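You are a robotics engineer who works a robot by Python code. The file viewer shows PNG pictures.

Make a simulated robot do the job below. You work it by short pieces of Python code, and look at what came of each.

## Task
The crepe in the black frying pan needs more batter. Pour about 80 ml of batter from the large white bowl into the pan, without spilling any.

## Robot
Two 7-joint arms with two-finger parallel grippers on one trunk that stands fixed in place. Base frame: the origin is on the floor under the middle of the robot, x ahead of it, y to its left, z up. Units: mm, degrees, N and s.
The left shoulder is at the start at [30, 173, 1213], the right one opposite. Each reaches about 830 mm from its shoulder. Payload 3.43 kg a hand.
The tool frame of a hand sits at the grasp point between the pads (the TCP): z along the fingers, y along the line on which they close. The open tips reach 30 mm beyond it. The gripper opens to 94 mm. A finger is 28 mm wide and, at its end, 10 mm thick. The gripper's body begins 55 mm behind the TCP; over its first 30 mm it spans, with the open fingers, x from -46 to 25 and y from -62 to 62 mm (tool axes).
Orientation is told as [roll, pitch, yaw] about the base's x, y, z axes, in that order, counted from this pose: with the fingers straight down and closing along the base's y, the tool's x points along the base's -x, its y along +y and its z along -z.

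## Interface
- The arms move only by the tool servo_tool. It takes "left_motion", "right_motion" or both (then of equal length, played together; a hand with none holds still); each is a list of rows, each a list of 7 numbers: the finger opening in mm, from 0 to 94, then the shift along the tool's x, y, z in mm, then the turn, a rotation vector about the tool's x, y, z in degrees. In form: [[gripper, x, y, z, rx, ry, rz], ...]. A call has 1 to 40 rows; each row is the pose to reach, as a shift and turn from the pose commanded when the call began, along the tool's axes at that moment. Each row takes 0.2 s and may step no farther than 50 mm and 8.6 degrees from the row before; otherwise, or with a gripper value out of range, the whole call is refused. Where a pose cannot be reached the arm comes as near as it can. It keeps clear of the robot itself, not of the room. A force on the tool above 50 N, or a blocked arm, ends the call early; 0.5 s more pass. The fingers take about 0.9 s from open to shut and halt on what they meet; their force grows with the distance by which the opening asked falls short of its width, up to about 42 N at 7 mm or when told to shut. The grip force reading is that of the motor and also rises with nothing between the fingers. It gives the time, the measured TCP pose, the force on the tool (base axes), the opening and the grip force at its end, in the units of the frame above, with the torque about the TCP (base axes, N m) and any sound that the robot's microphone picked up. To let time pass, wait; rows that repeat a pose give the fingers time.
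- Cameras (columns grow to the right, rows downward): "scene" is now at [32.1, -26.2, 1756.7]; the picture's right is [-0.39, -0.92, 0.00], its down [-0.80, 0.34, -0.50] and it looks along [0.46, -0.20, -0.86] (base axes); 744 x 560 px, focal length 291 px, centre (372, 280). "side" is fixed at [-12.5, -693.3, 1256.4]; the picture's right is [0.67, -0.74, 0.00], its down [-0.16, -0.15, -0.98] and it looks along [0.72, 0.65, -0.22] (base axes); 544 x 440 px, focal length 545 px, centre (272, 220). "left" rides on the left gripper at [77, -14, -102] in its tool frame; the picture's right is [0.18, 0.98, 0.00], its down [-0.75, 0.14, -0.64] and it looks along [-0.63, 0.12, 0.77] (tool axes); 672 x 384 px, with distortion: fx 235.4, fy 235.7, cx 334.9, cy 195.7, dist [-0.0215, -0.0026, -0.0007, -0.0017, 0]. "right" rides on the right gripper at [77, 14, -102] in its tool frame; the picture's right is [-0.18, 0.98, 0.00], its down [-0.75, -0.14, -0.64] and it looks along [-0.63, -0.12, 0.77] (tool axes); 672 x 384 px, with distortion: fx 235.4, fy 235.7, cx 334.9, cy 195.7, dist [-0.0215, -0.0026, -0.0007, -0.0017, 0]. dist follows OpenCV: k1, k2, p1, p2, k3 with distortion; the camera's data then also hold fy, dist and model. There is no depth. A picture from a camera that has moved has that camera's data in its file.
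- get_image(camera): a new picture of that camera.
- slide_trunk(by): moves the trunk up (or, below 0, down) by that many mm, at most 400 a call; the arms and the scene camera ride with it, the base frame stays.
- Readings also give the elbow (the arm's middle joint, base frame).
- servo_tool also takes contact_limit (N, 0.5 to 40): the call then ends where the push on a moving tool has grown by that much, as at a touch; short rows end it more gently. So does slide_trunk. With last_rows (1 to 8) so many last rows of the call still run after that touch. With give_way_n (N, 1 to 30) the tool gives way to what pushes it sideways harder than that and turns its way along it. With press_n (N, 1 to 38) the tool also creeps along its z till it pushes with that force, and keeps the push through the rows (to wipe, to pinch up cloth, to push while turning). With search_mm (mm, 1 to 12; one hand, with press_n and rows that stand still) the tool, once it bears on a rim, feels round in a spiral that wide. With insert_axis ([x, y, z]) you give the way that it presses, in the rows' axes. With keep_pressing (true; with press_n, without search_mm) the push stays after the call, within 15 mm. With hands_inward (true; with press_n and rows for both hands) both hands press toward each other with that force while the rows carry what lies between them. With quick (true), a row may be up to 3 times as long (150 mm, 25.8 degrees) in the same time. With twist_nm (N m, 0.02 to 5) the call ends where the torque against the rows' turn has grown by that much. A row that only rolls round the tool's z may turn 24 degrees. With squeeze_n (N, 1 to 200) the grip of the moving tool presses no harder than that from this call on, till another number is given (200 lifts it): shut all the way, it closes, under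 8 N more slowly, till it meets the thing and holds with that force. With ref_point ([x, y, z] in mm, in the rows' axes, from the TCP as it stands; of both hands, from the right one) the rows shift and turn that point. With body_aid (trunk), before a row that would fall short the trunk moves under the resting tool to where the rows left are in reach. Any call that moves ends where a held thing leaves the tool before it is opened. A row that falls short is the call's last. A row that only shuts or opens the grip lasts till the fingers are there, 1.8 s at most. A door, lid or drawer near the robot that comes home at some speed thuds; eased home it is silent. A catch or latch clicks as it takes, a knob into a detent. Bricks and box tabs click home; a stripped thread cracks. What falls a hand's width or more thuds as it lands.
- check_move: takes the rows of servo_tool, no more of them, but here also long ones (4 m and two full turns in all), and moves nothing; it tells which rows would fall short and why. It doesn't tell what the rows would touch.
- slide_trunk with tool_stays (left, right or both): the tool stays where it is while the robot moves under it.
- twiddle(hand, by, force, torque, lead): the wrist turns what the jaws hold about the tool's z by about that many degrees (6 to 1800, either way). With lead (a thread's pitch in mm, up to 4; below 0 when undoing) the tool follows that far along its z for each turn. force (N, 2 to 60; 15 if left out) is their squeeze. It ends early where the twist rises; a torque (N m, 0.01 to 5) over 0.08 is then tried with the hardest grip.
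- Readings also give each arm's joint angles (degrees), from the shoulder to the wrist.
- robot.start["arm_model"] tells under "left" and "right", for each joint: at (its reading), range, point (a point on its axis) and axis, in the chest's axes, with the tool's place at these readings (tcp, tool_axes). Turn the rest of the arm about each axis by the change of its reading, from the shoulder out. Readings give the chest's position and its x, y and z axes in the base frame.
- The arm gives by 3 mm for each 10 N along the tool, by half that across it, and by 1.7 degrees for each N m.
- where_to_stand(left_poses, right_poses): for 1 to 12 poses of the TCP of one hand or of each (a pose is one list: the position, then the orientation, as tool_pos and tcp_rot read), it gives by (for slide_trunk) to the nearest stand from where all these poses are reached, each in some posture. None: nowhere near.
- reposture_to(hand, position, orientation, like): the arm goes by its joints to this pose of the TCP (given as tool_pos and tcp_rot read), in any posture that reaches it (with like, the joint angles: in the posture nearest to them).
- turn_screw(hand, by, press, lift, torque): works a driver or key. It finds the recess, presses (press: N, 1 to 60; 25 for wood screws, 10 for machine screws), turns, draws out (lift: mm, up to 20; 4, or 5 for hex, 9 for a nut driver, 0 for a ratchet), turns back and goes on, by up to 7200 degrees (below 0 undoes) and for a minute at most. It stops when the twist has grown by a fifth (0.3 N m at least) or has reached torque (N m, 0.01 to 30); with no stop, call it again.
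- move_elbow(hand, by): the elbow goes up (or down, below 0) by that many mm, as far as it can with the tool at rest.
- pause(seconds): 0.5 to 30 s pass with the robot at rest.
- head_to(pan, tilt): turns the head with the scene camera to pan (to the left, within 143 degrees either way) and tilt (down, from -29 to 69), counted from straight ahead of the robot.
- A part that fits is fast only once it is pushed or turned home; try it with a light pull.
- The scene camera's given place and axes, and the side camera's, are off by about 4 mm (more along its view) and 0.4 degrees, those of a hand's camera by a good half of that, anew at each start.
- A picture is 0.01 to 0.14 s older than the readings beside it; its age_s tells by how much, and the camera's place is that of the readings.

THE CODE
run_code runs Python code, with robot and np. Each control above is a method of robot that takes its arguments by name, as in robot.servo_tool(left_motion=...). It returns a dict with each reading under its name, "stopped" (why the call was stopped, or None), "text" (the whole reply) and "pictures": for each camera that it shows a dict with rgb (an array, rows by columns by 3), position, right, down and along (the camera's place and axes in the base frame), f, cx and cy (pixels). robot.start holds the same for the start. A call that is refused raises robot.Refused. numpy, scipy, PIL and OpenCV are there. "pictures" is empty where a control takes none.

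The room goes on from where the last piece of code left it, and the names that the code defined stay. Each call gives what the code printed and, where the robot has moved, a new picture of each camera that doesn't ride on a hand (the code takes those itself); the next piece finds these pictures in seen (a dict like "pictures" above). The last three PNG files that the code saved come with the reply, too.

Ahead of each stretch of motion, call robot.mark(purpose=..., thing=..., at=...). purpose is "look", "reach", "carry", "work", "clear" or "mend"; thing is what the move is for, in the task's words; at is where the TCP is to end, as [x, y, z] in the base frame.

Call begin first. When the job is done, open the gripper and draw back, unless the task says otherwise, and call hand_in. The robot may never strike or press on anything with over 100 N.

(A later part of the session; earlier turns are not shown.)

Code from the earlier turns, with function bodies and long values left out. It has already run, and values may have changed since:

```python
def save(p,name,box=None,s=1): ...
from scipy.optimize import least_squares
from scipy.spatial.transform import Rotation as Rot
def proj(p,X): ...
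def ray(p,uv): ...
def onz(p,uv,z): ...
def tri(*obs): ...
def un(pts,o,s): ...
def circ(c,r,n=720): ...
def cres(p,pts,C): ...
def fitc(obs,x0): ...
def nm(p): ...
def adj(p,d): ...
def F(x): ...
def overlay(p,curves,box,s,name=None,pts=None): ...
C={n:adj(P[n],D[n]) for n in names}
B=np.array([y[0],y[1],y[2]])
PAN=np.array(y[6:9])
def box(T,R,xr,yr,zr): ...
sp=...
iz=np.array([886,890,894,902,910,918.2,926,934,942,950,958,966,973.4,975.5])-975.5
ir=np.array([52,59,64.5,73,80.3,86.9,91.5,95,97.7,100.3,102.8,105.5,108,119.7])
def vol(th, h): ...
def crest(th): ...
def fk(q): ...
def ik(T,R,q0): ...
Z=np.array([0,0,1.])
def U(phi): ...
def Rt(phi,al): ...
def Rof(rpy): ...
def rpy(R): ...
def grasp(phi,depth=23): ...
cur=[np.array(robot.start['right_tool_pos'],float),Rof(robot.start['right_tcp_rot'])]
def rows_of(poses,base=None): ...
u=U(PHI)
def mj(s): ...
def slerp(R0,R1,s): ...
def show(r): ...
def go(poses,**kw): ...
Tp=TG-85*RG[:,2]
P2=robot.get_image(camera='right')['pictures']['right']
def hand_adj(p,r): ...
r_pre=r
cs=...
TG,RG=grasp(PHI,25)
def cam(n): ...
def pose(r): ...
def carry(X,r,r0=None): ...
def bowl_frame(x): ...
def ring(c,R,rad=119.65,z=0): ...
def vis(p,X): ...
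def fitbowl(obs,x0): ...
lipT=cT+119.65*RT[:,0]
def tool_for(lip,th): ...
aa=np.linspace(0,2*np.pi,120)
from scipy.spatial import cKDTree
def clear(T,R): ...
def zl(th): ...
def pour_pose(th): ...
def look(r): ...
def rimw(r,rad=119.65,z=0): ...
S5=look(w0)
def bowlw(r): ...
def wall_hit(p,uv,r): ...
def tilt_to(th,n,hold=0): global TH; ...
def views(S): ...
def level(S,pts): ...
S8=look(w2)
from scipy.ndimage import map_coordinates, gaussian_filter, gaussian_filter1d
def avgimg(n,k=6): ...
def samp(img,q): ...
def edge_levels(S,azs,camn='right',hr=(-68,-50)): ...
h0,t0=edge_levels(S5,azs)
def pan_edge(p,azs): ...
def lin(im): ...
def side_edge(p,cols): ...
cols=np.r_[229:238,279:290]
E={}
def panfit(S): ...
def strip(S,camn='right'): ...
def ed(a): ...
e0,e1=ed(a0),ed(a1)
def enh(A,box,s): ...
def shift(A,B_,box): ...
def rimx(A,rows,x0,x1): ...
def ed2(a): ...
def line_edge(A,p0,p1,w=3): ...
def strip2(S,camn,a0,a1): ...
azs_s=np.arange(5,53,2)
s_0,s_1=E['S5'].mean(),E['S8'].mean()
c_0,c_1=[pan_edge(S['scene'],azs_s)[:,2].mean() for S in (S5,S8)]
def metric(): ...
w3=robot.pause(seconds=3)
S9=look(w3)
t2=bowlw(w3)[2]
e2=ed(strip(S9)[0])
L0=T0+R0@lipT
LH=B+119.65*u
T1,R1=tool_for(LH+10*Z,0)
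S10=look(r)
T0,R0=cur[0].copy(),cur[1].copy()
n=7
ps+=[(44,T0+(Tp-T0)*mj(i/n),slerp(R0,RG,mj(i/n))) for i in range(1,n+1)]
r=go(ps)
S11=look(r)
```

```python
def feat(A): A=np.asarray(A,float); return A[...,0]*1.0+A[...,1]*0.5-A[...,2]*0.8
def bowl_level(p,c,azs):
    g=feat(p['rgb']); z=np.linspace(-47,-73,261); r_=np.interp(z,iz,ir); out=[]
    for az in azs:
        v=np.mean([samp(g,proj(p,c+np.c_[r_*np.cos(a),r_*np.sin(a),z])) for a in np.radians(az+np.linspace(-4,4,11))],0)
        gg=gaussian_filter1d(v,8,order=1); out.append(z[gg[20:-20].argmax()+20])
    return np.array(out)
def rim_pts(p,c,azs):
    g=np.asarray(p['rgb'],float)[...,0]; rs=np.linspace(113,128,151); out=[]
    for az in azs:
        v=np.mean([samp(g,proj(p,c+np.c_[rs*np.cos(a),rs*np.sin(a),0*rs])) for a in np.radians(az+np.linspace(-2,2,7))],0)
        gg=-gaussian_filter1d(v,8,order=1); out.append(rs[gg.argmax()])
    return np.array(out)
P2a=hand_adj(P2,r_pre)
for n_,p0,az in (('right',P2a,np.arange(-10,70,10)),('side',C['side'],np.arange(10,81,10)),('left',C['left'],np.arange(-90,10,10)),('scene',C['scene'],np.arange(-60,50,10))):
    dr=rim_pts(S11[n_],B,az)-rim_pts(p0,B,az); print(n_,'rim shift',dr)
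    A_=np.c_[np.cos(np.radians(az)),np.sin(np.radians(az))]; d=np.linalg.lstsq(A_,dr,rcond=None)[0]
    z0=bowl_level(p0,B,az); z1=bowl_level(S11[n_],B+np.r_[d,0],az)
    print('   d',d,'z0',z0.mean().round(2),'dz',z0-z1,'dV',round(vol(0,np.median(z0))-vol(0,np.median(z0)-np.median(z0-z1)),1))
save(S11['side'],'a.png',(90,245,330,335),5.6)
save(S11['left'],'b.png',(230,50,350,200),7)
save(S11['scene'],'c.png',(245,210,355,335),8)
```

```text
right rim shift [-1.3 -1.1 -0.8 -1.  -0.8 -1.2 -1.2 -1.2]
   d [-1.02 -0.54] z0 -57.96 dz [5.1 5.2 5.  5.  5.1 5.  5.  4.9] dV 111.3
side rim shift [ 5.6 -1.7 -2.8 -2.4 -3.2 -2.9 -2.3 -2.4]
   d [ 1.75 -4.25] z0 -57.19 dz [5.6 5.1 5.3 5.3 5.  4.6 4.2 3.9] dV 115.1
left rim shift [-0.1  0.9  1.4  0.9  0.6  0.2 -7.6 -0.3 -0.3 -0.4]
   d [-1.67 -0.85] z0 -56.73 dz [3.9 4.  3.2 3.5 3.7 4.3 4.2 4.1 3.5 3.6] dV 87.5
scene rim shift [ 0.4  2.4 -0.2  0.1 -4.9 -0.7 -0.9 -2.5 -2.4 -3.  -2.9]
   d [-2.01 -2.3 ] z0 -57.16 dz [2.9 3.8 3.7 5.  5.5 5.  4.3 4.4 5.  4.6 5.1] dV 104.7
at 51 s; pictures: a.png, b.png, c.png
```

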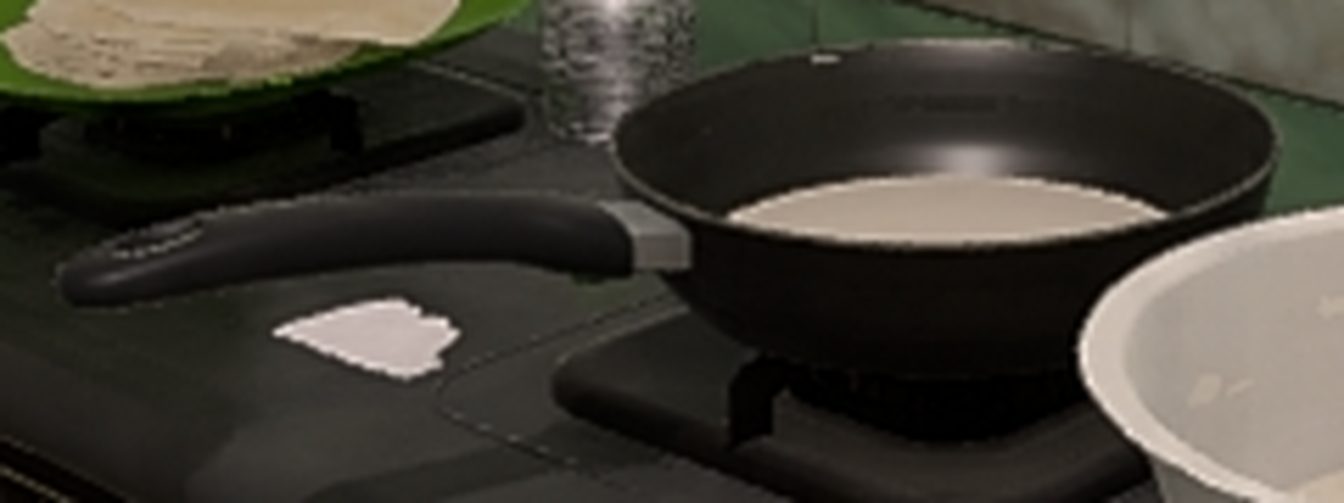

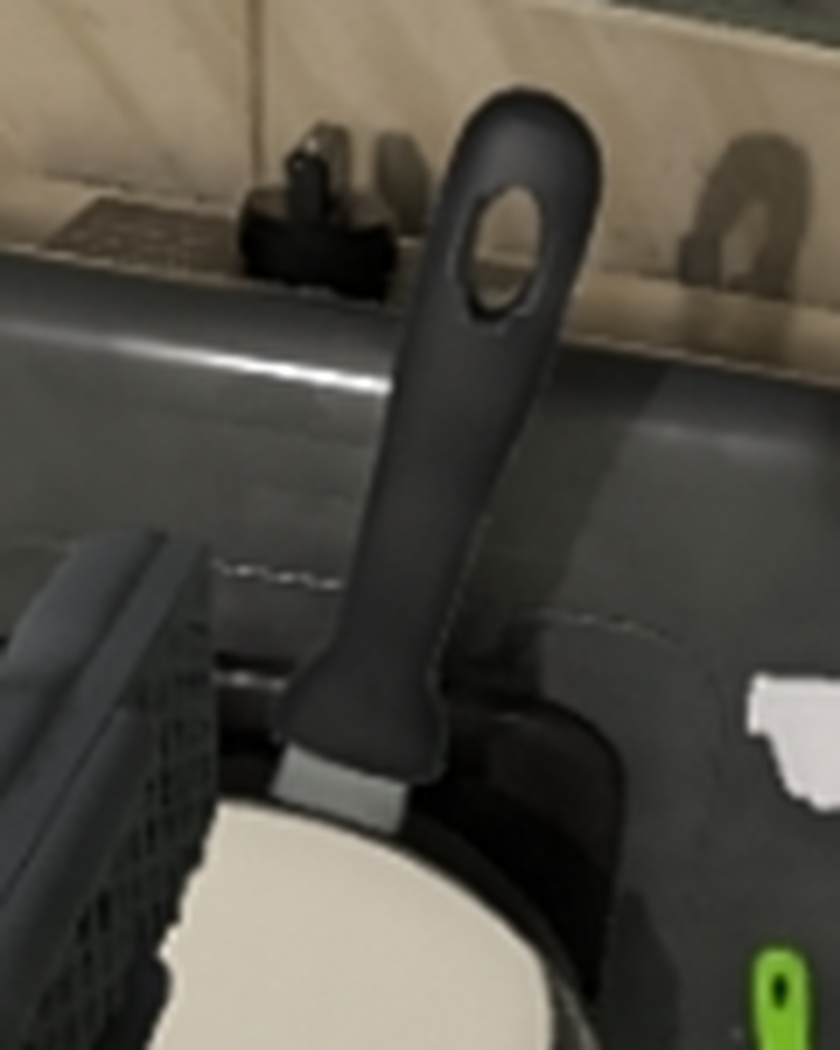

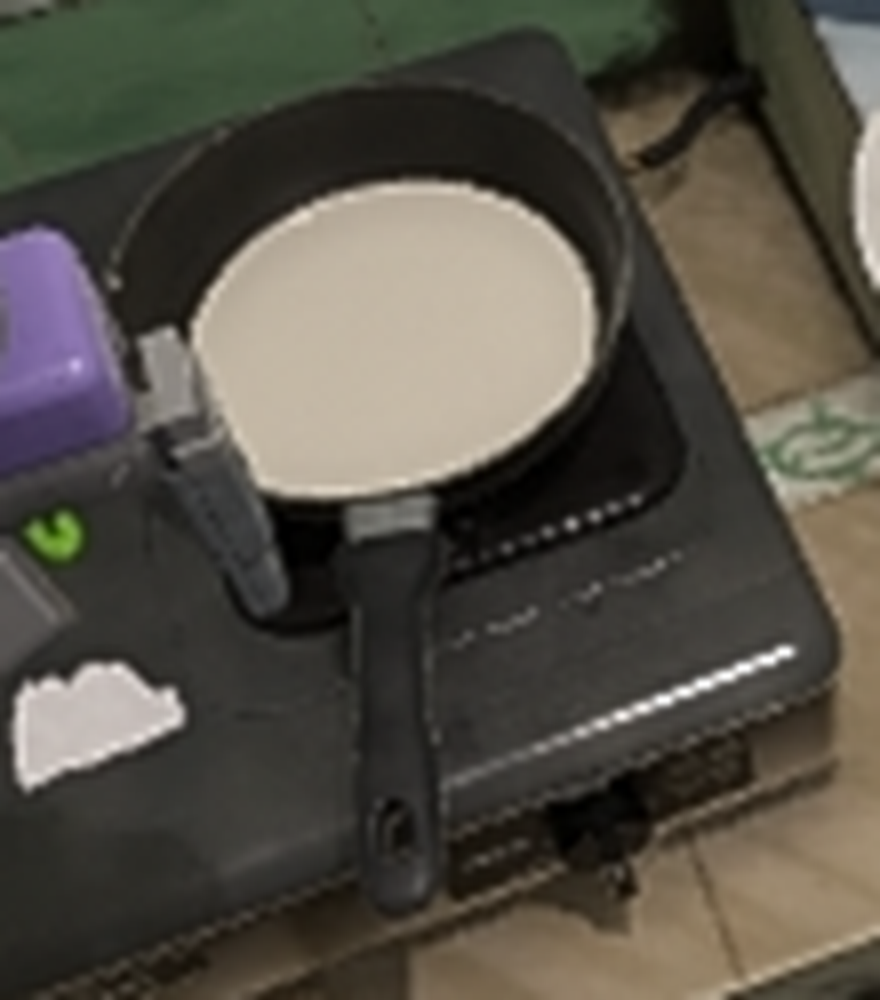

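```python
sd,lf,sc=S11['side'],S11['left'],S11['scene']
us=lambda p:un(p,(90,245),5.6); ul=lambda p:un(p,(230,50),7); uc=lambda p:un(p,(245,210),8)
hole=tri((sd,us([(160,240)])),(lf,ul([(502,250)])),(sc,uc([(393,828)]))); print('hole',hole)
cR=tri((sd,us([(632,234)])),(lf,ul([(292,742)])),(sc,uc([(433,530)]))); print('bracket R',cR)
cL=tri((sd,us([(600,202)])),(lf,ul([(408,785)])),(sc,uc([(347,535)]))); print('bracket L',cL)
root=(cR[0]+cL[0])/2
hv=hole[0]-root;hv[2]=0;hv/=np.linalg.norm(hv); print('az',np.degrees(np.arctan2(hv[1],hv[0])),np.degrees(np.arctan2(*(hole[0]-PAN)[1::-1])))
hn=np.cross(Z,-hv)  # left
def onplane(p,uv,o,n):
    d=ray(p,uv); t=((o-p['position'])@n)/(d@n); return p['position']+d*t[:,None]
def hc(X): return np.c_[(X-PAN)@hv,(X-root)@hn,X[:,2]]
top=hc(onplane(sd,us([(60,268),(120,235),(200,213),(300,197),(400,191),(500,193),(590,203)]),root,hn)); print(top)
bot=hc(onplane(sd,us([(75,305),(140,301),(220,287),(300,274),(400,263),(500,262),(560,270),(625,275)]),root,hn)); print(bot)
def zmid(s): return (np.interp(s,top[::-1,0],top[::-1,2])+np.interp(s,bot[::-1,0],bot[::-1,2]))/2
for pts in ([(445,180),(420,280),(393,385),(372,480),(350,570),(333,645),(285,715)],[(602,190),(575,290),(540,385),(495,480),(465,570),(437,660),(447,740)]):
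    o=[]
    for q in ul(pts):
        z=945
        for _ in range(3): X=hc(onz(lf,[q],z))[0]; z=zmid(X[0])
        o.append(X)
    print(np.array(o))
silp=np.r_[un([(1105,190),(1090,260),(1080,320),(1050,370),(1000,410)],(195,255),9),us([(665,275),(700,318),(760,352),(830,370),(950,380)])]
for z in np.arange(874,938,5.): 
    rr=np.linalg.norm(onz(sd,silp,z)[:,:2]-PAN[:2],axis=1); print(z,rr[:5].min().round(1),rr[5:].min().round(1))
print('hob',tri((sd,us([(273,332)])),(sc,uc([(25,788)]))))
```

```text
hole (array([444.9,  50.4, 956.4]), [array([-0.3, -0.1]), array([0. , 1.3]), array([0.3, 0.4])])
bracket R (array([583.5,   3.8, 932.1]), [array([-0.2,  0.4]), array([-0.7, -0.2]), array([-0.5, -0.1])])
bracket L (array([594.7,  35.5, 931.4]), [array([-1.3,  0.9]), array([-0.5,  1.2]), array([ 0.1, -0.1])])
az 167.962238776847 167.75086726833933
[[304.96  -0.   953.71]
 [287.14   0.   959.92]
 [263.19   0.   961.73]
 [232.38  -0.   960.52]
 [200.45  -0.   956.1 ]
 [167.22  -0.   948.9 ]
 [136.11   0.   939.42]]
[[301.41  -0.   941.78]
 [282.53  -0.   938.82]
 [258.44   0.   937.87]
 [233.59   0.   936.57]
 [201.45  -0.   933.21]
 [168.05   0.   926.45]
 [147.38   0.   919.39]
 [124.29   0.   912.75]]
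[[284.26 -15.64 949.61]
 [263.46 -14.95 949.89]
 [239.41 -14.42 948.83]
 [215.53 -13.26 946.43]
 [189.88 -12.64 942.37]
 [165.9  -11.85 937.28]
 [135.66 -19.16 928.15]]
[[294.77  14.67 949.  ]
 [274.2   16.04 949.69]
 [252.19  15.54 949.42]
 [227.11  12.9  947.83]
 [201.83  12.98 944.77]
 [172.94  13.56 938.86]
 [147.15  22.75 931.49]]
874.0 91.8 64.4
879.0 92.0 76.5
884.0 94.1 88.0
889.0 97.9 93.5
894.0 103.2 96.9
899.0 108.2 99.3
904.0 109.8 103.3
909.0 110.3 108.9
914.0 110.5 115.8
919.0 112.5 123.9
924.0 113.3 132.8
929.0 113.2 142.4
934.0 115.0 152.7
hob (array([581.7, 201.6, 847.9]), [array([-0.2,  0.1]), array([ 0. , -0.1])])
at 51 s; pictures: none, as the robot has not moved
```

```python
PH2=42;u2=U(PH2);AL2=20
def pgrasp(c,depth=5,rad=113.0):
    R=Rt(PH2,AL2); return c-rad*u2+depth*R[:,2]-0.5*R[:,1],R
TG2,RG2=pgrasp(PAN); Tp2=TG2-75*RG2[:,2]
T0,R0=cur[0].copy(),cur[1].copy()
c1=T0+np.array([5,40,55.]); c2=Tp2-90*RG2[:,2]+np.array([0,-30,0.])
n=15; ps=[]
for i in range(1,n+1):
    s=mj(i/n); ps.append((44 if i<4 else 36,(1-s)**3*T0+3*s*(1-s)**2*c1+3*s*s*(1-s)*c2+s**3*Tp2,slerp(R0,RG2,s)))
lip2=(PAN+114.3*u2-TG2)@RG2
ex=[(36,TG2,RG2),(36,TG2+125*Z,RG2)]+[(36,np.r_[B[:2],z]+15*u2-Rt(PH2,AL2-t)@lip2,Rt(PH2,AL2-t)) for t,z in ((0,1060),(25,1005),(40,995),(50,990))]
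chk=robot.check_move(right_motion=rows_of(ps+ex))['text']; print(chk,TG2,[e[1] for e in ex])
assert 'every row' in chk
robot.mark(purpose='mend',thing='black frying pan',at=[float(v) for v in TG2])
r=go(ps); show(r)
S12=look(r)
for n_ in ['right','left','side','scene']: S12[n_]['rgb']=avgimg(n_,3)
overlay(S12['right'],[vis(S12['right'],c) for c in (cs[2],circ([PAN[0],PAN[1],893.3],91))],(0,0,672,384),2,'a.png')
```

```text
every row is in reach [631.69 -82.97 932.56] [array([631.69, -82.97, 932.56]), array([ 631.69,  -82.97, 1057.56]), array([ 448.1 , -462.61, 1055.13]), array([ 462.31, -449.82, 1096.12]), array([ 485.08, -429.32, 1136.58]), array([ 505.34, -411.08, 1160.04])]
Traceback (most recent call last):
  File "code29", line 16, in <module>
    r=go(ps); show(r)
  File "code11", line 9, in go
    r=robot.servo_tool(right_motion=rows_of(poses),**kw); LOG.append(r)
Refused: row 7 steps farther than a row can; nothing moved
at 51 s; pictures: scene, side
```

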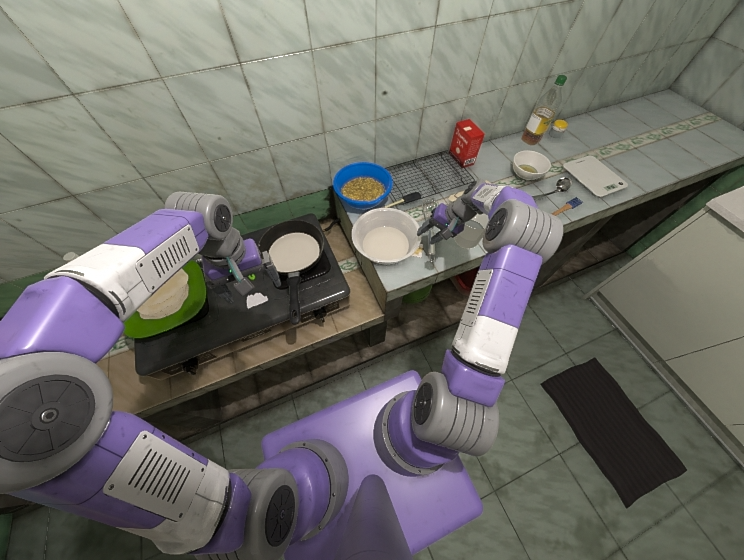

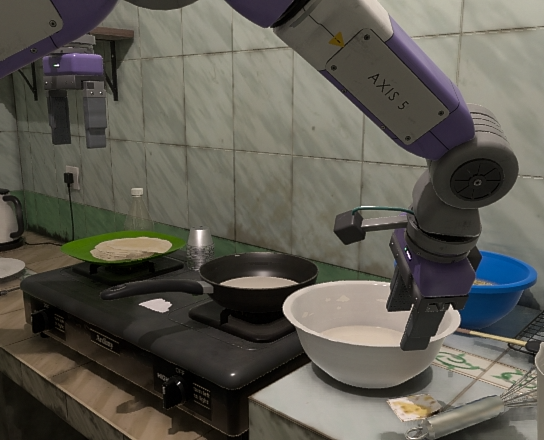

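```python
n=17; ps=[]
for i in range(1,n+1):
    s=0.5-0.5*np.cos(np.pi*i/n); ps.append((44 if i<4 else 36,(1-s)**3*T0+3*s*(1-s)**2*c1+3*s*s*(1-s)*c2+s**3*Tp2,slerp(R0,RG2,s)))
robot.mark(purpose='mend',thing='black frying pan',at=[float(v) for v in TG2])
r=go(ps); show(r)
S12=look(r)
for n_ in ['right','left','side','scene']: S12[n_]['rgb']=avgimg(n_,3)
overlay(S12['right'],[vis(S12['right'],c) for c in (cs[2],circ([PAN[0],PAN[1],893.3],91))],(0,0,672,384),2,'a.png')
overlay(S12['right'],[],(300,0,600,230),4,'b.png')
```

```text
{'stopped': None, 'time': 55.1, 'right_tool_pos': [612.1, -98.8, 1005.0], 'right_tcp_rot': [20.2, -0.2, -47.8], 'right_ft_force': [-0.1, -0.4, 0.8], 'right_torque': [-0.05, 0.02, 0.02], 'right_width': 36.2, 'right_grip_force': 0.0, 'right_joint angles': [-11.2, 56.9, -15.2, 76.9, 10.1, 33.0, 41.6], 'right_elbow': [313.0, -180.9, 1368.1], "right joints allow a turn about the tool's z of": [160.0, -260.0], 'chest position': [-0.1, 0.8, 1212.7]}
at 55 s; pictures: scene, side, a.png, b.png
```

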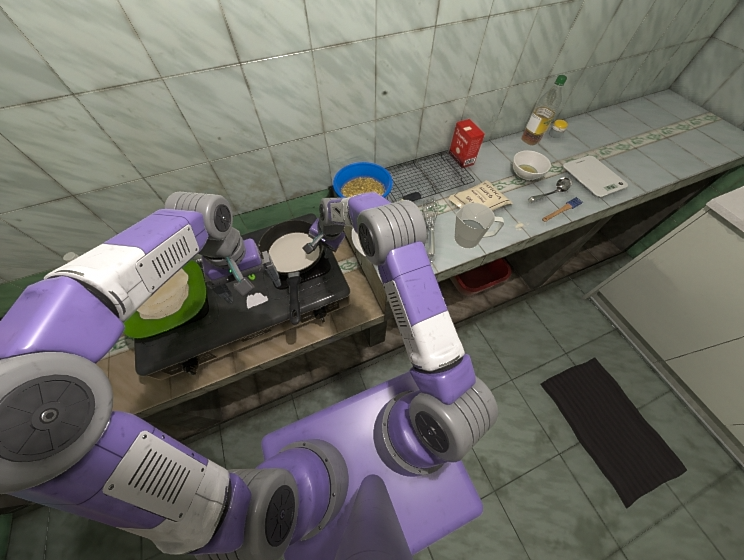

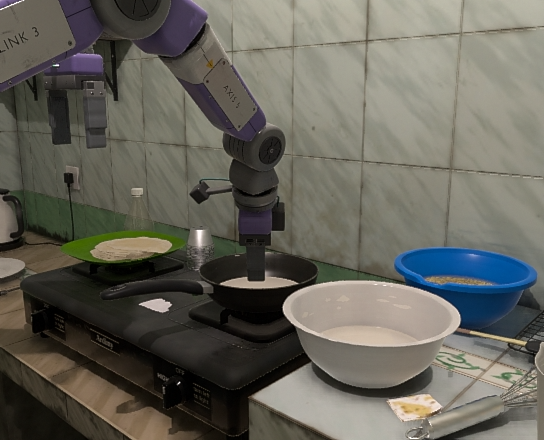

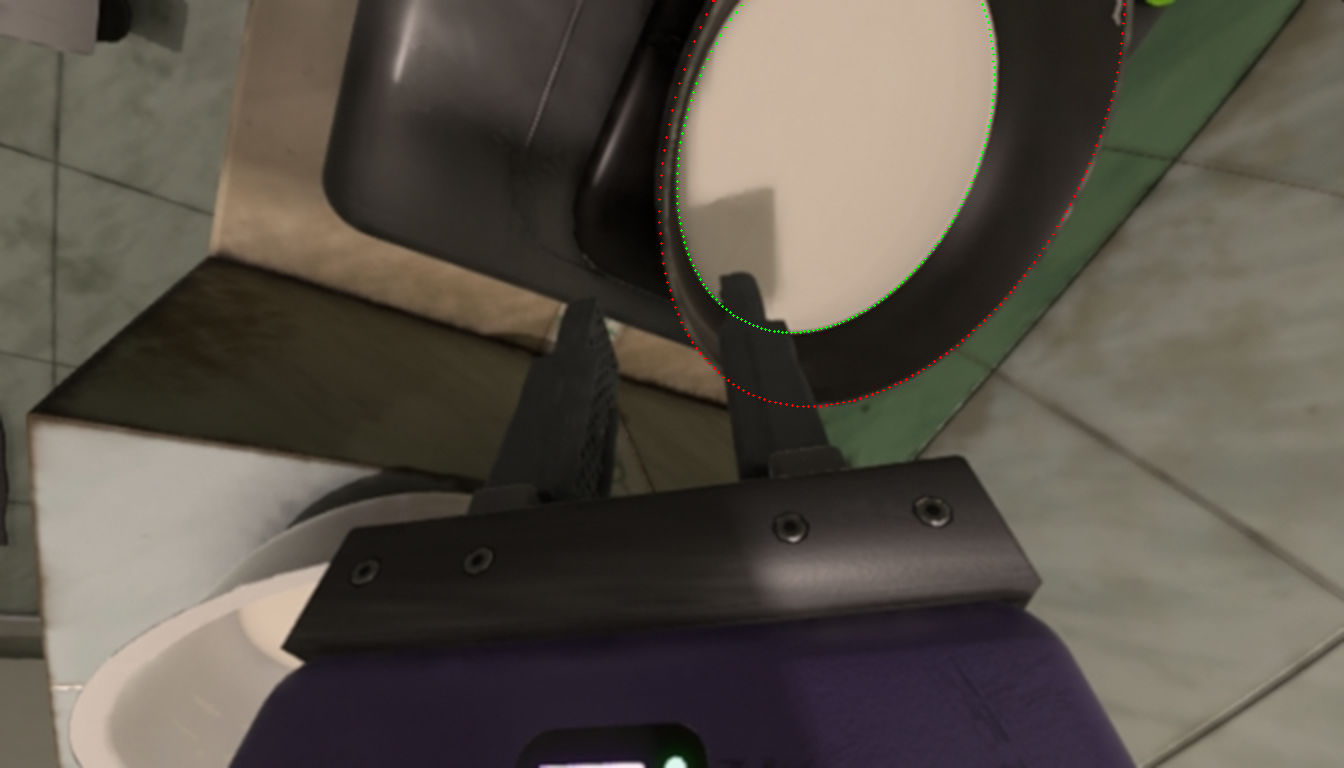

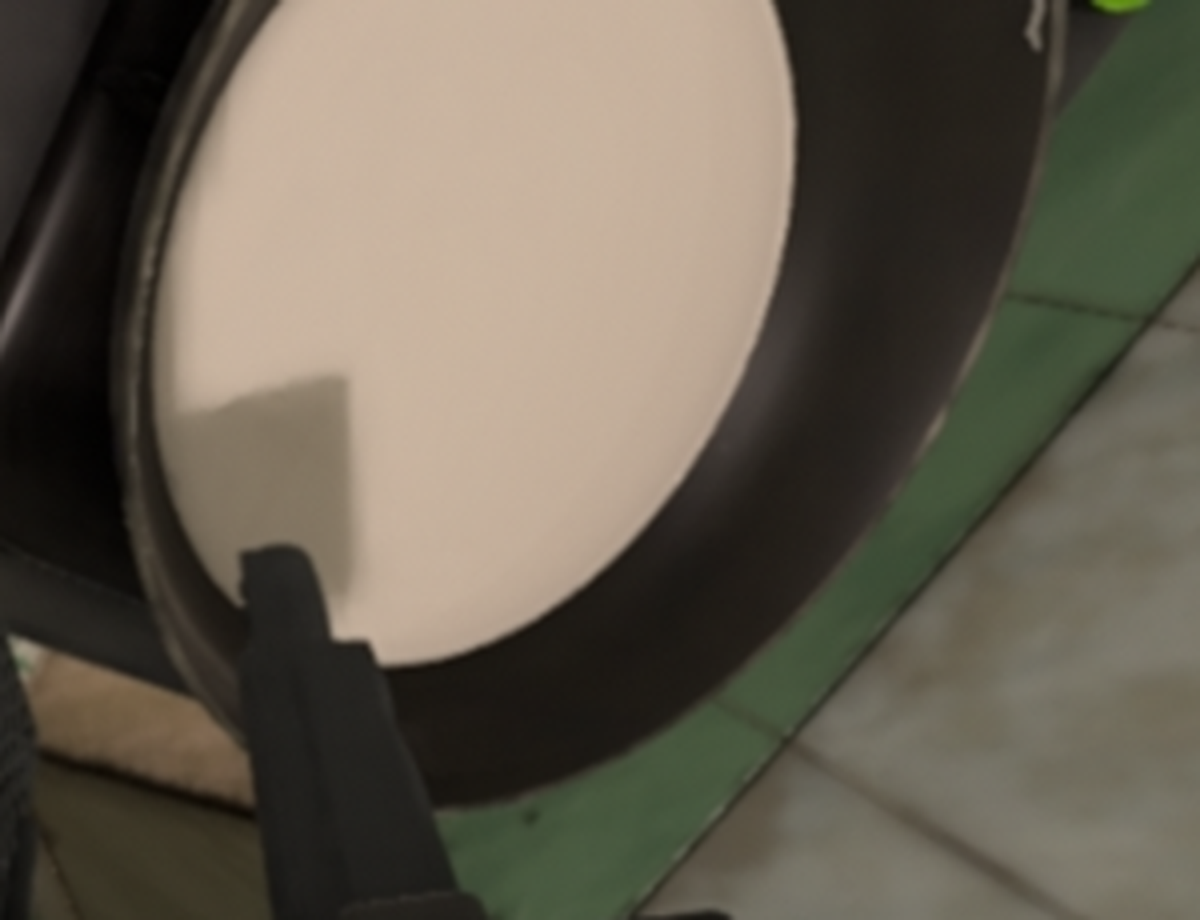

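```python
TG2,RG2=pgrasp(PAN,7,114.0)
T0=cur[0].copy(); n=7
ps=[(36,T0+(TG2-T0)*mj(i/n),RG2) for i in range(1,n+1)]
ps+=[(24,TG2,RG2),(14,TG2,RG2),(0,TG2,RG2)]
r=go(ps); show(r); r_g2=r
S13=look(r)
pc=[cs[2],circ([PAN[0],PAN[1],893.3],91)]
overlay(S13['right'],[vis(S13['right'],c) for c in pc],(0,0,672,384),2,'a.png')
overlay(S13['side'],pc,(90,225,340,345),5,'b.png')
```

```text
{'stopped': None, 'time': 58.6, 'right_tool_pos': [630.6, -83.0, 934.0], 'right_tcp_rot': [19.4, 0.5, -47.7], 'right_ft_force': [-0.8, 0.0, 0.8], 'right_mean force': [-0.33, 0.38, 0.19], 'right_torque': [-0.19, 0.21, 0.04], 'right_width': 7.7, 'right_grip_force': 41.8, 'right_joint angles': [-8.7, 69.6, -14.3, 65.2, 10.9, 32.6, 42.0], 'right_elbow': [342.9, -161.4, 1299.2], "right joints allow a turn about the tool's z of": [160.0, -250.0], 'chest position': [0.0, 0.8, 1212.7]}
at 59 s; pictures: scene, side, a.png, b.png
```

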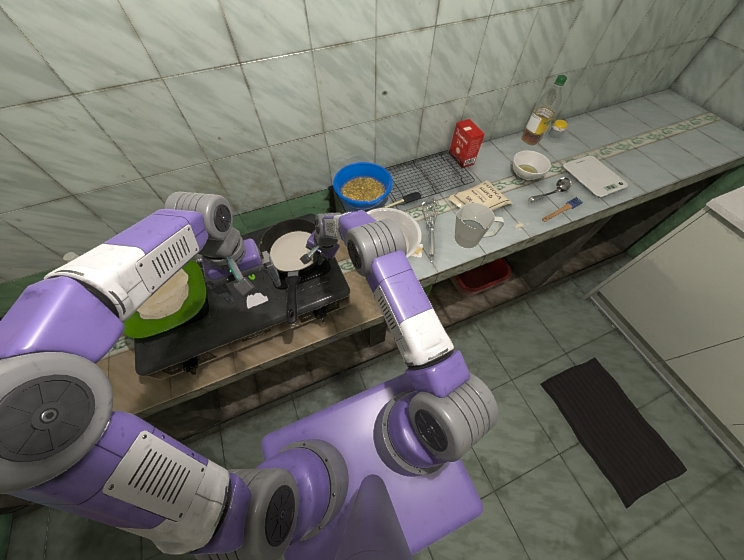

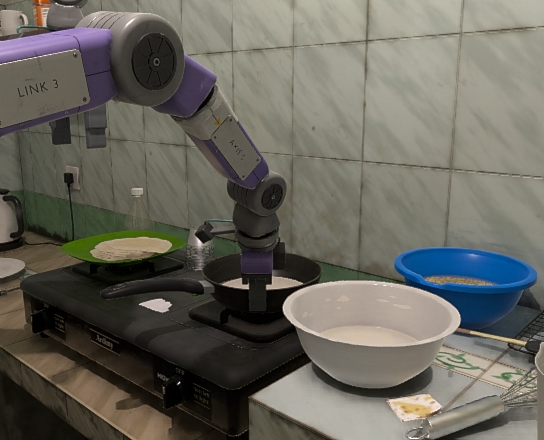

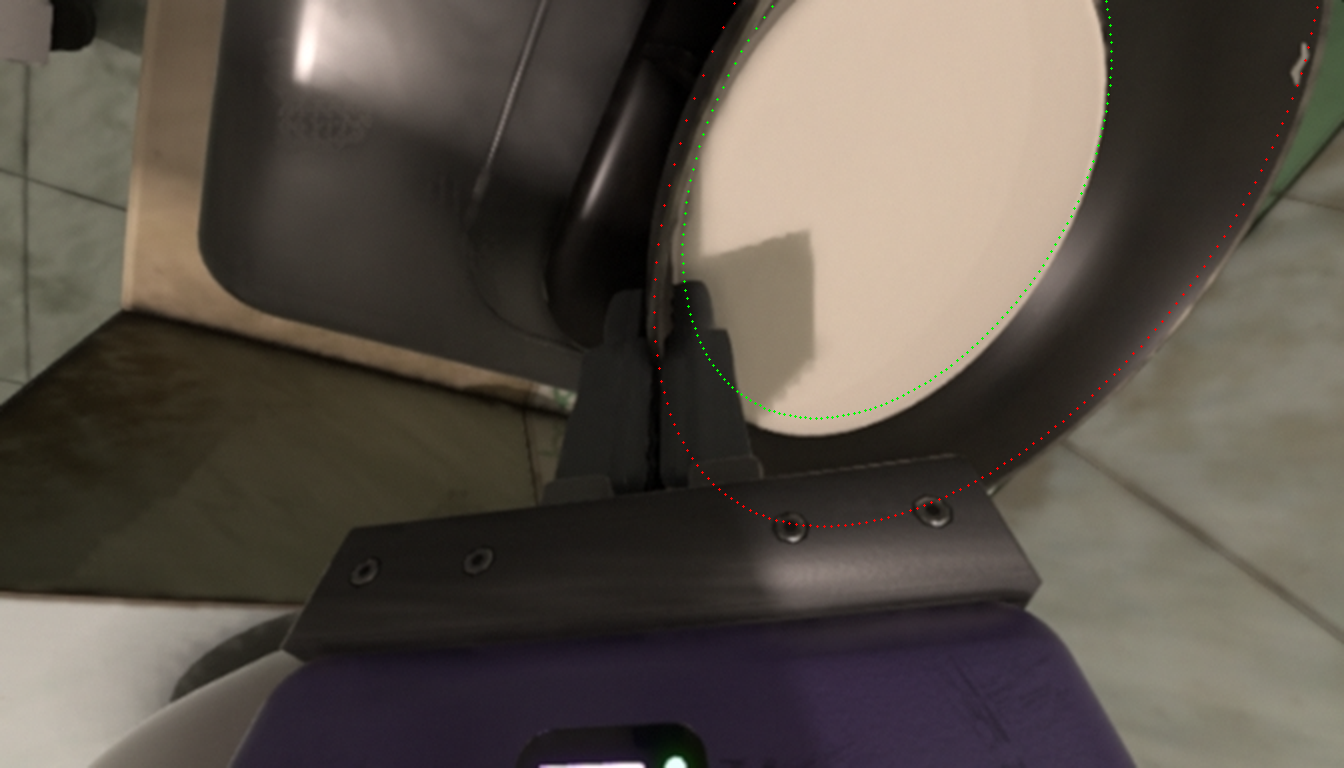

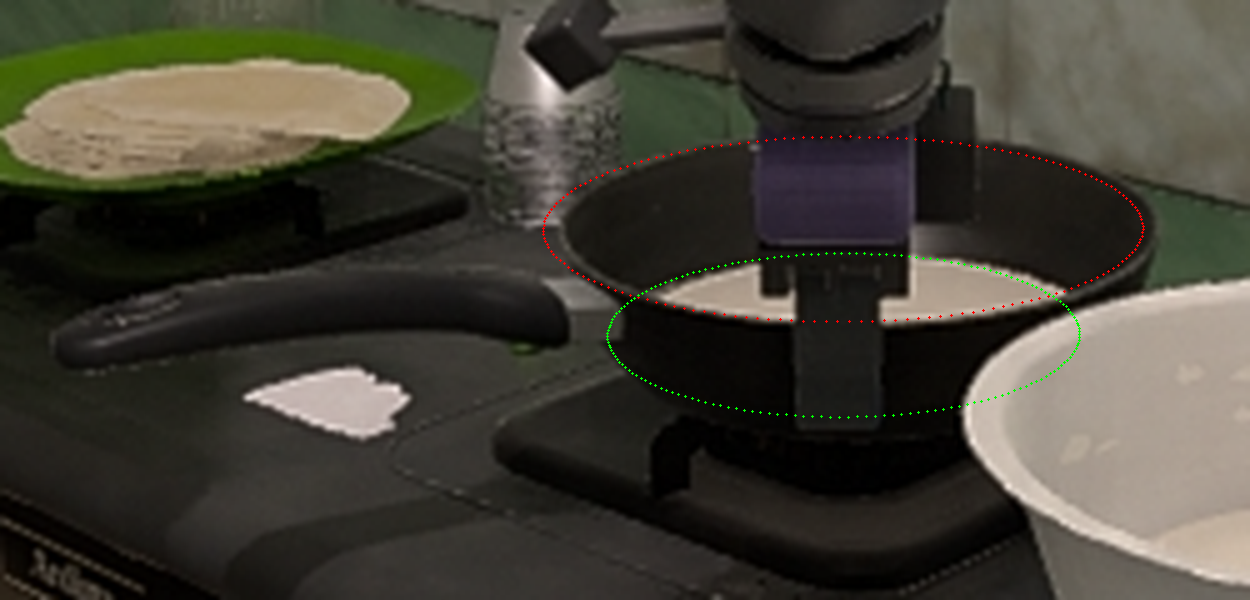

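```python
T0=cur[0].copy(); n=8
robot.mark(purpose='mend',thing='black frying pan',at=[460.,-452.,1090.])
ps=[(0,T0+35*Z*mj(i/n),Rt(PH2,AL2+2.5*mj(i/n))) for i in range(1,n+1)]
r=go(ps); show(r); r_l2=r
S14=look(r)
pc2=[carry(c,r,r_g2) for c in pc]
overlay(S14['right'],[vis(S14['right'],c) for c in pc2[:1]],(0,0,672,384),2,'a.png')
overlay(S14['side'],pc2[:1],(90,205,340,345),5,'b.png')
overlay(S14['scene'],pc2[:1],(245,205,355,330),8,'c.png')
```

```text
{'stopped': None, 'time': 60.7, 'right_tool_pos': [630.6, -85.1, 966.4], 'right_tcp_rot': [22.3, 0.1, -47.8], 'right_ft_force': [-0.6, 0.1, -6.2], 'right_torque': [-0.51, 0.37, 0.02], 'right_width': 7.7, 'right_grip_force': 42.6, 'right_joint angles': [-8.8, 63.8, -12.9, 70.7, 11.4, 30.4, 40.6], 'right_elbow': [332.6, -170.8, 1330.8], "right joints allow a turn about the tool's z of": [160.0, -260.0], 'chest position': [1.5, 0.1, 1212.4]}
at 61 s; pictures: scene, side, a.png, b.png, c.png
```

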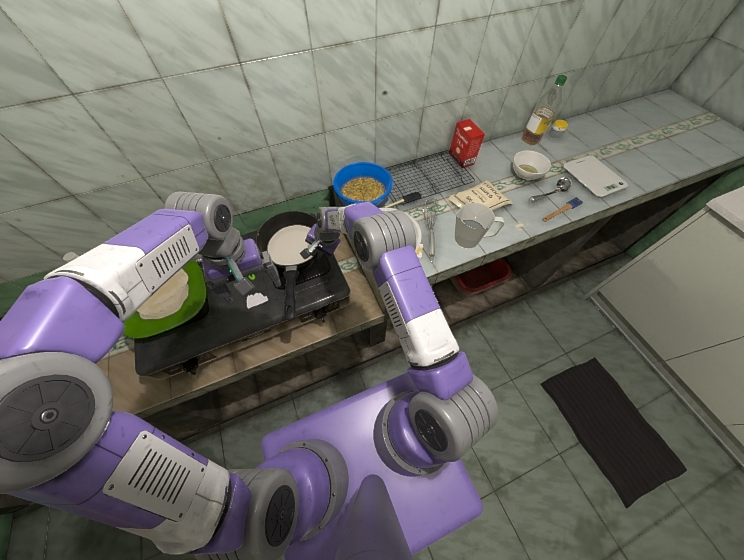

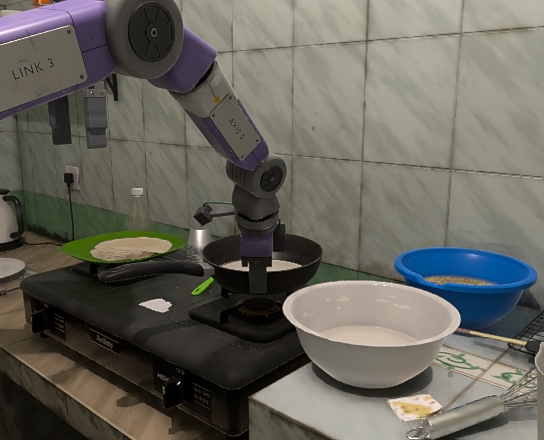

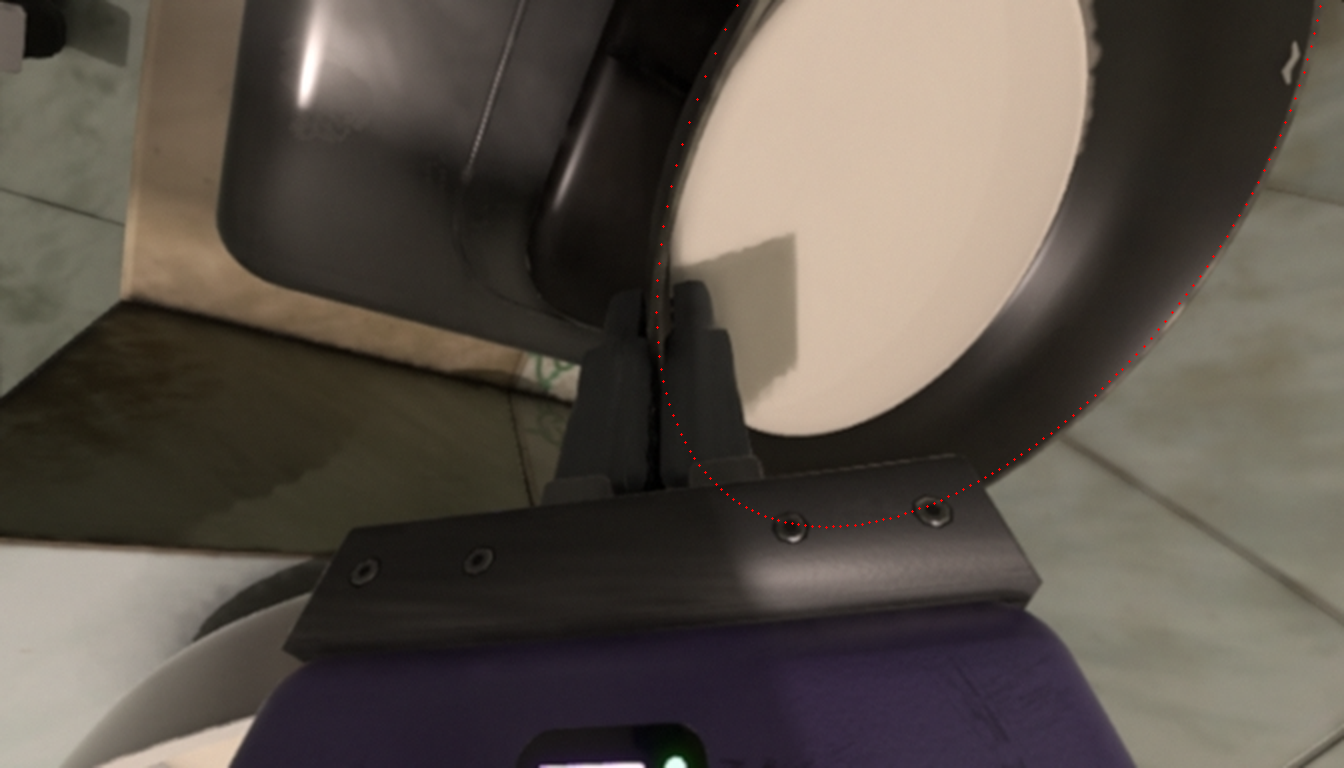

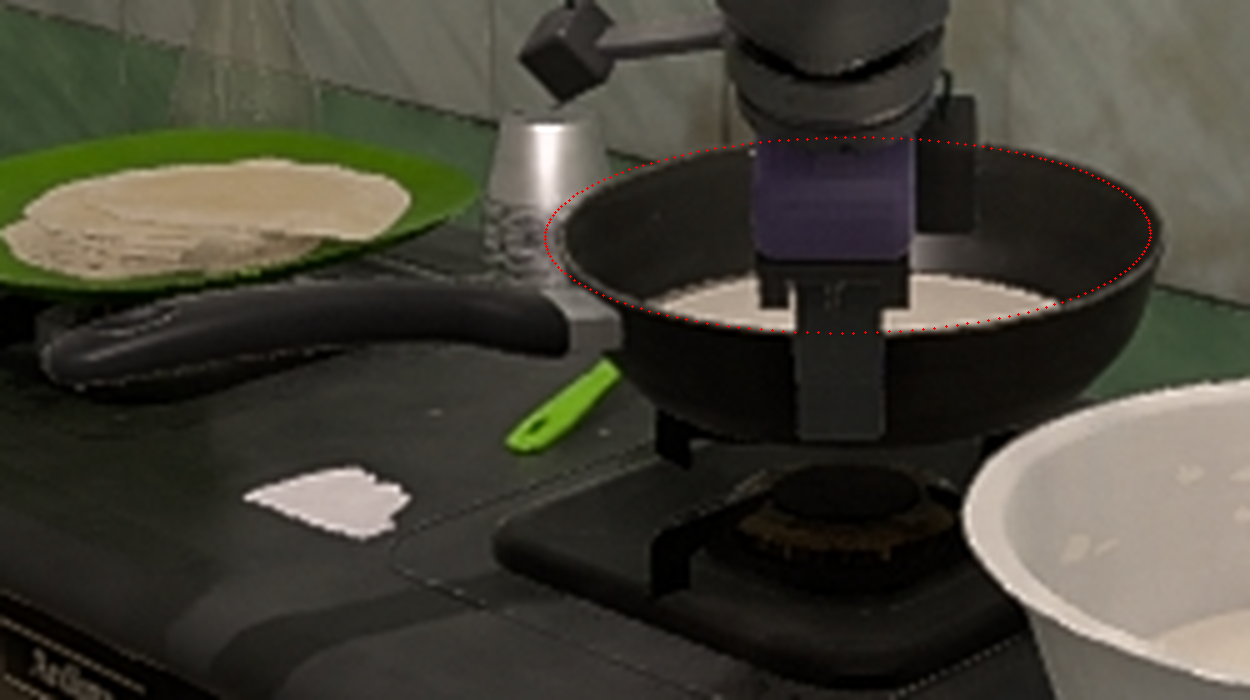

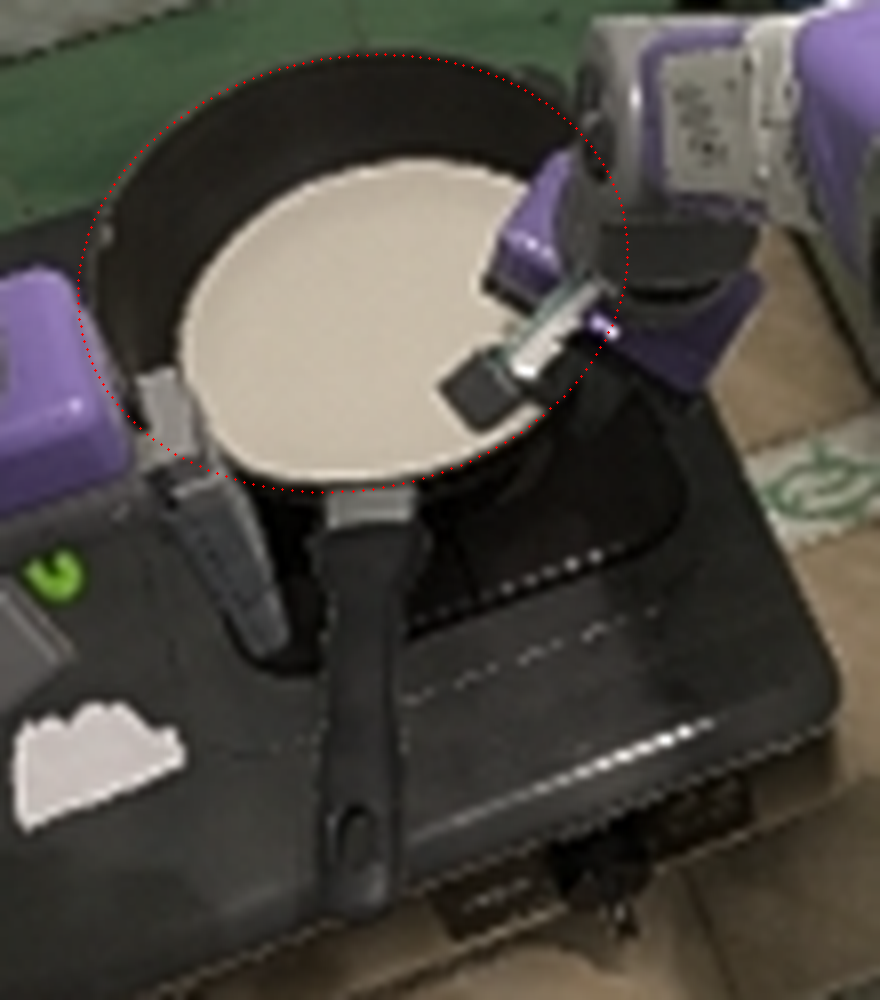

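```python
v2=np.cross(Z,u2)
def pan_frame(x): return x[:3],(Rot.from_rotvec(np.radians(x[3])*v2)*Rot.from_rotvec(np.radians(x[4])*u2)).as_matrix()@np.c_[u2,v2,Z]
obs=[(S14['side'],un([(558,235),(590,195),(660,165),(740,147),(990,147),(1080,172),(1140,205),(1162,240),(1130,280),(1050,312),(930,335),(760,332),(660,312),(590,280)],(90,205),5)),
(S14['scene'],un([(92,290),(110,215),(170,135),(260,78),(380,50),(480,58)],(245,205),8)),
(S14['right'],un([(1320,10),(1300,100),(1265,190),(1215,275),(1150,355),(1070,428),(1000,475),(755,5),(706,90),(678,170),(662,260)],(0,0),2))]
f=lambda x: np.concatenate([cres(p,pts,vis(p,ring(*pan_frame(x),114.3))) for p,pts in obs])
s_=least_squares(f,[718,-12,977,-2,0]); print(s_.x,s_.fun)
cp,Rp=pan_frame(s_.x); T,R=pose(r_l2)
cT2=(cp-T)@R; RT2=R.T@Rp; lipT2=cT2+114.3*RT2[:,0]; print(cT2,lipT2)
def tool_for2(lip,th):
    _,Rw=pan_frame(np.array([0,0,0,th,0.])); R=Rw@RT2.T
    return lip-R@lipT2,R
# outer profile from the silhouette of the lifted pan
silp=un([(1158,275),(1145,315),(1125,355),(1095,388),(1060,405),(620,370),(650,402),(700,425),(760,437),(900,441),(980,430)],(90,205),5)
o=(S14['side']['position']-cp)@Rp; dd=ray(S14['side'],silp)@Rp
for z in np.arange(-60,1,5.):
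    X=o+dd*((z-o[2])/dd[:,2])[:,None]; rr=np.hypot(X[:,0],X[:,1]); print(z,rr.min().round(1),rr.argmin())
def set_pan(floor):
    global qz,qr,qzz,qri
    qz=np.array([floor,-48.5,-44,-37,-28,-18,-8,0]); qr=np.array([86.9-1.7*(-48.5-floor),86.9,91,97.5,103.5,108,111,112.8])
    qzz=np.linspace(qz[0],0,600); qri=np.interp(qzz,qz,qr)
def pvol(th,h):
    t=np.radians(max(th,1e-3)); s0=np.clip((qzz*np.cos(t)-h)/np.sin(t)/qri,-1,1)
    return (qri**2*(np.arccos(s0)-s0*np.sqrt(1-s0**2))).sum()*(qzz[1]-qzz[0])/1000
for fl in (-50,-52,-55):
    set_pan(fl); print(fl,round(pvol(0,-44)),[(t,round(pvol(t,-114.3*np.sin(np.radians(t))))) for t in range(20,42,2)])
```

```text
[717.17 -15.45 976.06  -3.95  -0.47] [-0.18  0.37  0.82  0.9   1.2   1.9   1.98  0.4   0.16  0.49  0.08  0.34  0.49  0.64  0.61  1.12  1.32  1.12  0.59 -0.15  0.86  0.24 -1.21 -1.7  -1.18 -0.04
  1.11  1.48 -1.5  -0.92  1.22]
[ -6.54 106.29  33.14] [ -6.92 214.78  69.12]
-60.0 66.5 9
-55.0 77.4 9
-50.0 88.3 9
-45.0 96.1 5
-40.0 99.6 5
-35.0 104.4 5
-30.0 107.9 1
-25.0 109.6 1
-20.0 112.5 0
-15.0 112.2 0
-10.0 113.6 0
-5.0 116.4 0
0.0 120.6 0
-50 147 [(20, 391), (22, 330), (24, 280), (26, 238), (28, 204), (30, 174), (32, 149), (34, 127), (36, 109), (38, 93), (40, 78)]
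-52 191 [(20, 420), (22, 355), (24, 301), (26, 257), (28, 219), (30, 187), (32, 160), (34, 137), (36, 116), (38, 99), (40, 84)]
-55 247 [(20, 464), (22, 393), (24, 333), (26, 283), (28, 242), (30, 206), (32, 176), (34, 150), (36, 127), (38, 108), (40, 90)]
at 61 s; pictures: none, as the robot has not moved
```

```python
f=lambda x: np.concatenate([cres(p,pts,vis(p,ring(*pan_frame(x),x[5]))) for p,pts in obs])
s_=least_squares(f,[718,-12,977,-2,0,114.3]); print(s_.x,np.std(s_.fun))
cp,Rp=pan_frame(s_.x); T,R=pose(r_l2); RP=s_.x[5]
cT2=(cp-T)@R; RT2=R.T@Rp; lipT2=cT2+RP*RT2[:,0]; print(cT2,lipT2)
B2=B+np.array([-1.3,-1,0])
oz=np.array([-56,-50,-45,-40,-35,-30,-20,-10,0.]); orr=np.array([77,88,95,99.6,104,107.5,111.5,113.5,116])
zi=np.linspace(-56,0,40)
psurf=np.concatenate([np.c_[rr*np.cos(aa),rr*np.sin(aa),np.full(120,z)] for z,rr in list(zip(zi,np.interp(zi,oz,orr)))+[(-56,k) for k in range(0,77,4)]])
btree=cKDTree(circ(B2,119.7)); jtree=cKDTree(np.r_[circ([525,-612,1020],62),[sp[0]]])
def clear2(T,R):
    X=(psurf@RT2.T+cT2)@R.T+T
    return float(round(btree.query(X)[0].min(),1)),float(round(jtree.query(X)[0].min(),1)),float(round(X[:,2].min(),1))
def zl2(th): return np.interp(th,[0,10,20,25,30,35,45],[1064,1046,1022,1011,1002,996,990])
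LXY2=B2[:2]+10*u2[:2]
def pour2(th): return tool_for2(np.r_[LXY2,zl2(th)],th)
print([(t,clear2(*pour2(t))) for t in (0,10,20,25,30,35,40,45)])
T0,R0=cur[0].copy(),cur[1].copy(); L0=T0+R0@lipT2
Rl=pour2(0)[1]; T1,R1=pour2(25); L1=T1+R1@lipT2
n=32; ps=[]
for i in range(1,n+1):
    up=mj(min(1,i/11)); s=mj(np.clip((i-4)/23,0,1)); a=mj(np.clip((i-17)/15,0,1))
    R=slerp(slerp(R0,Rl,up),R1,a); L=L0+(L1-L0)*s; L[2]=zl2(25*a)+(L0[2]-zl2(0))*(1-up)
    ps.append((0,L-R@lipT2,R))
cl=np.array([clear2(p[1],p[2]) for p in ps]); print(cl.T)
chk=robot.check_move(right_motion=rows_of(ps))['text']; print(chk)
assert cl[:,0].min()>18 and cl[:,1].min()>25 and 'every row' in chk
robot.mark(purpose='mend',thing='surplus batter from the pan back into the large white bowl',at=[float(v) for v in T1])
r=go(ps); show(r); TH2=25
p0=robot.pause(seconds=4); show(p0)
S15=look(p0)
def panw(r):
    T,R=pose(r); Rw=R@RT2; return T+R@cT2,Rw,np.degrees(np.arccos(Rw[2,2]))
def views2(S):
    c,Rw,th=panw(S['r']); rg=ring(c,Rw,RP); print('tilt',th,'lip',rg[rg[:,2].argmin()])
    overlay(S['right'],[vis(S['right'],rg)],(300,0,672,260),3.5,'a.png')
    overlay(S['left'],[vis(S['left'],rg)],(0,20,200,220),5,'b.png')
    overlay(S['scene'],[rg],(330,190,480,330),7,'c.png')
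views2(S15)
```

```text
[715.05 -16.34 976.65  -4.61  -0.54 112.  ] 0.8427484938591544
[ -5.77 104.51  31.77] [ -6.14 211.21  65.81]
[(0, (32.5, 53.4, 1008.0)), (10, (31.3, 57.6, 996.9)), (20, (23.4, 62.4, 981.3)), (25, (20.5, 66.1, 975.0)), (30, (19.6, 70.8, 970.7)), (35, (21.5, 77.2, 968.8)), (40, (25.9, 85.5, 969.5)), (45, (30.1, 94.0, 970.2))]
[[  92.4   92.1   92.1   93.5   96.9   98.6   98.9   95.5   88.4   76.5   60.6   44.9   32.9   32.5   32.5   32.5   32.5   32.5   33.2   33.5   33.7   33.5
    32.9   31.3   28.4   25.8   23.6   22.2   21.3   20.8   20.6   20.5]
 [ 452.2  451.8  450.9  449.9  448.8  446.4  441.6  433.3  420.6  403.1  381.2  355.4  326.4  295.3  262.8  230.   198.2  168.1  140.5  116.1   96.1   81.1
    70.3   64.1   61.3   61.    62.2   63.8   65.    65.7   66.    66.1]
 [ 914.6  918.2  926.1  938.1  953.   968.9  983.8  995.9 1003.8 1007.4 1008.  1008.  1008.  1008.  1008.  1008.  1008.  1007.9 1007.4 1006.3 1004.5 1002.
   999.1  995.4  990.4  985.8  981.7  978.8  976.8  975.6  975.1  975. ]]
every row is in reach
{'stopped': None, 'time': 68.1, 'right_tool_pos': [458.5, -447.4, 1104.0], 'right_tcp_rot': [-7.5, 0.9, -47.7], 'right_ft_force': [0.5, -1.1, -6.9], 'right_torque': [-0.5, 0.33, -0.02], 'right_width': 7.8, 'right_grip_force': 41.7, 'right_joint angles': [8.0, 35.3, -27.0, 78.1, -10.1, 63.0, 23.3], 'right_elbow': [236.9, -302.3, 1427.6], "right joints allow a turn about the tool's z of": [190.0, -210.0], 'chest position': [1.3, -0.3, 1212.4]}
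{'stopped': None, 'time': 72.2, 'right_tool_pos': [458.5, -447.4, 1104.2], 'right_tcp_rot': [-7.5, 0.9, -47.7], 'right_ft_force': [-0.7, -0.5, -7.1], 'right_mean force': [0.02, -0.09, -6.7], 'right_torque': [-0.48, 0.3, -0.02], 'right_width': 7.8, 'right_grip_force': 42.3, 'right_joint angles': [8.0, 35.3, -27.0, 78.1, -10.1, 63.1, 23.3], 'right_elbow': [236.9, -302.3, 1427.6], 'chest position': [1.3, -0.2, 1212.4]}
tilt 25.192231679696555 lip [ 610.84 -316.44 1011.3 ]
at 72 s; pictures: scene, side, a.png, b.png, c.png
```

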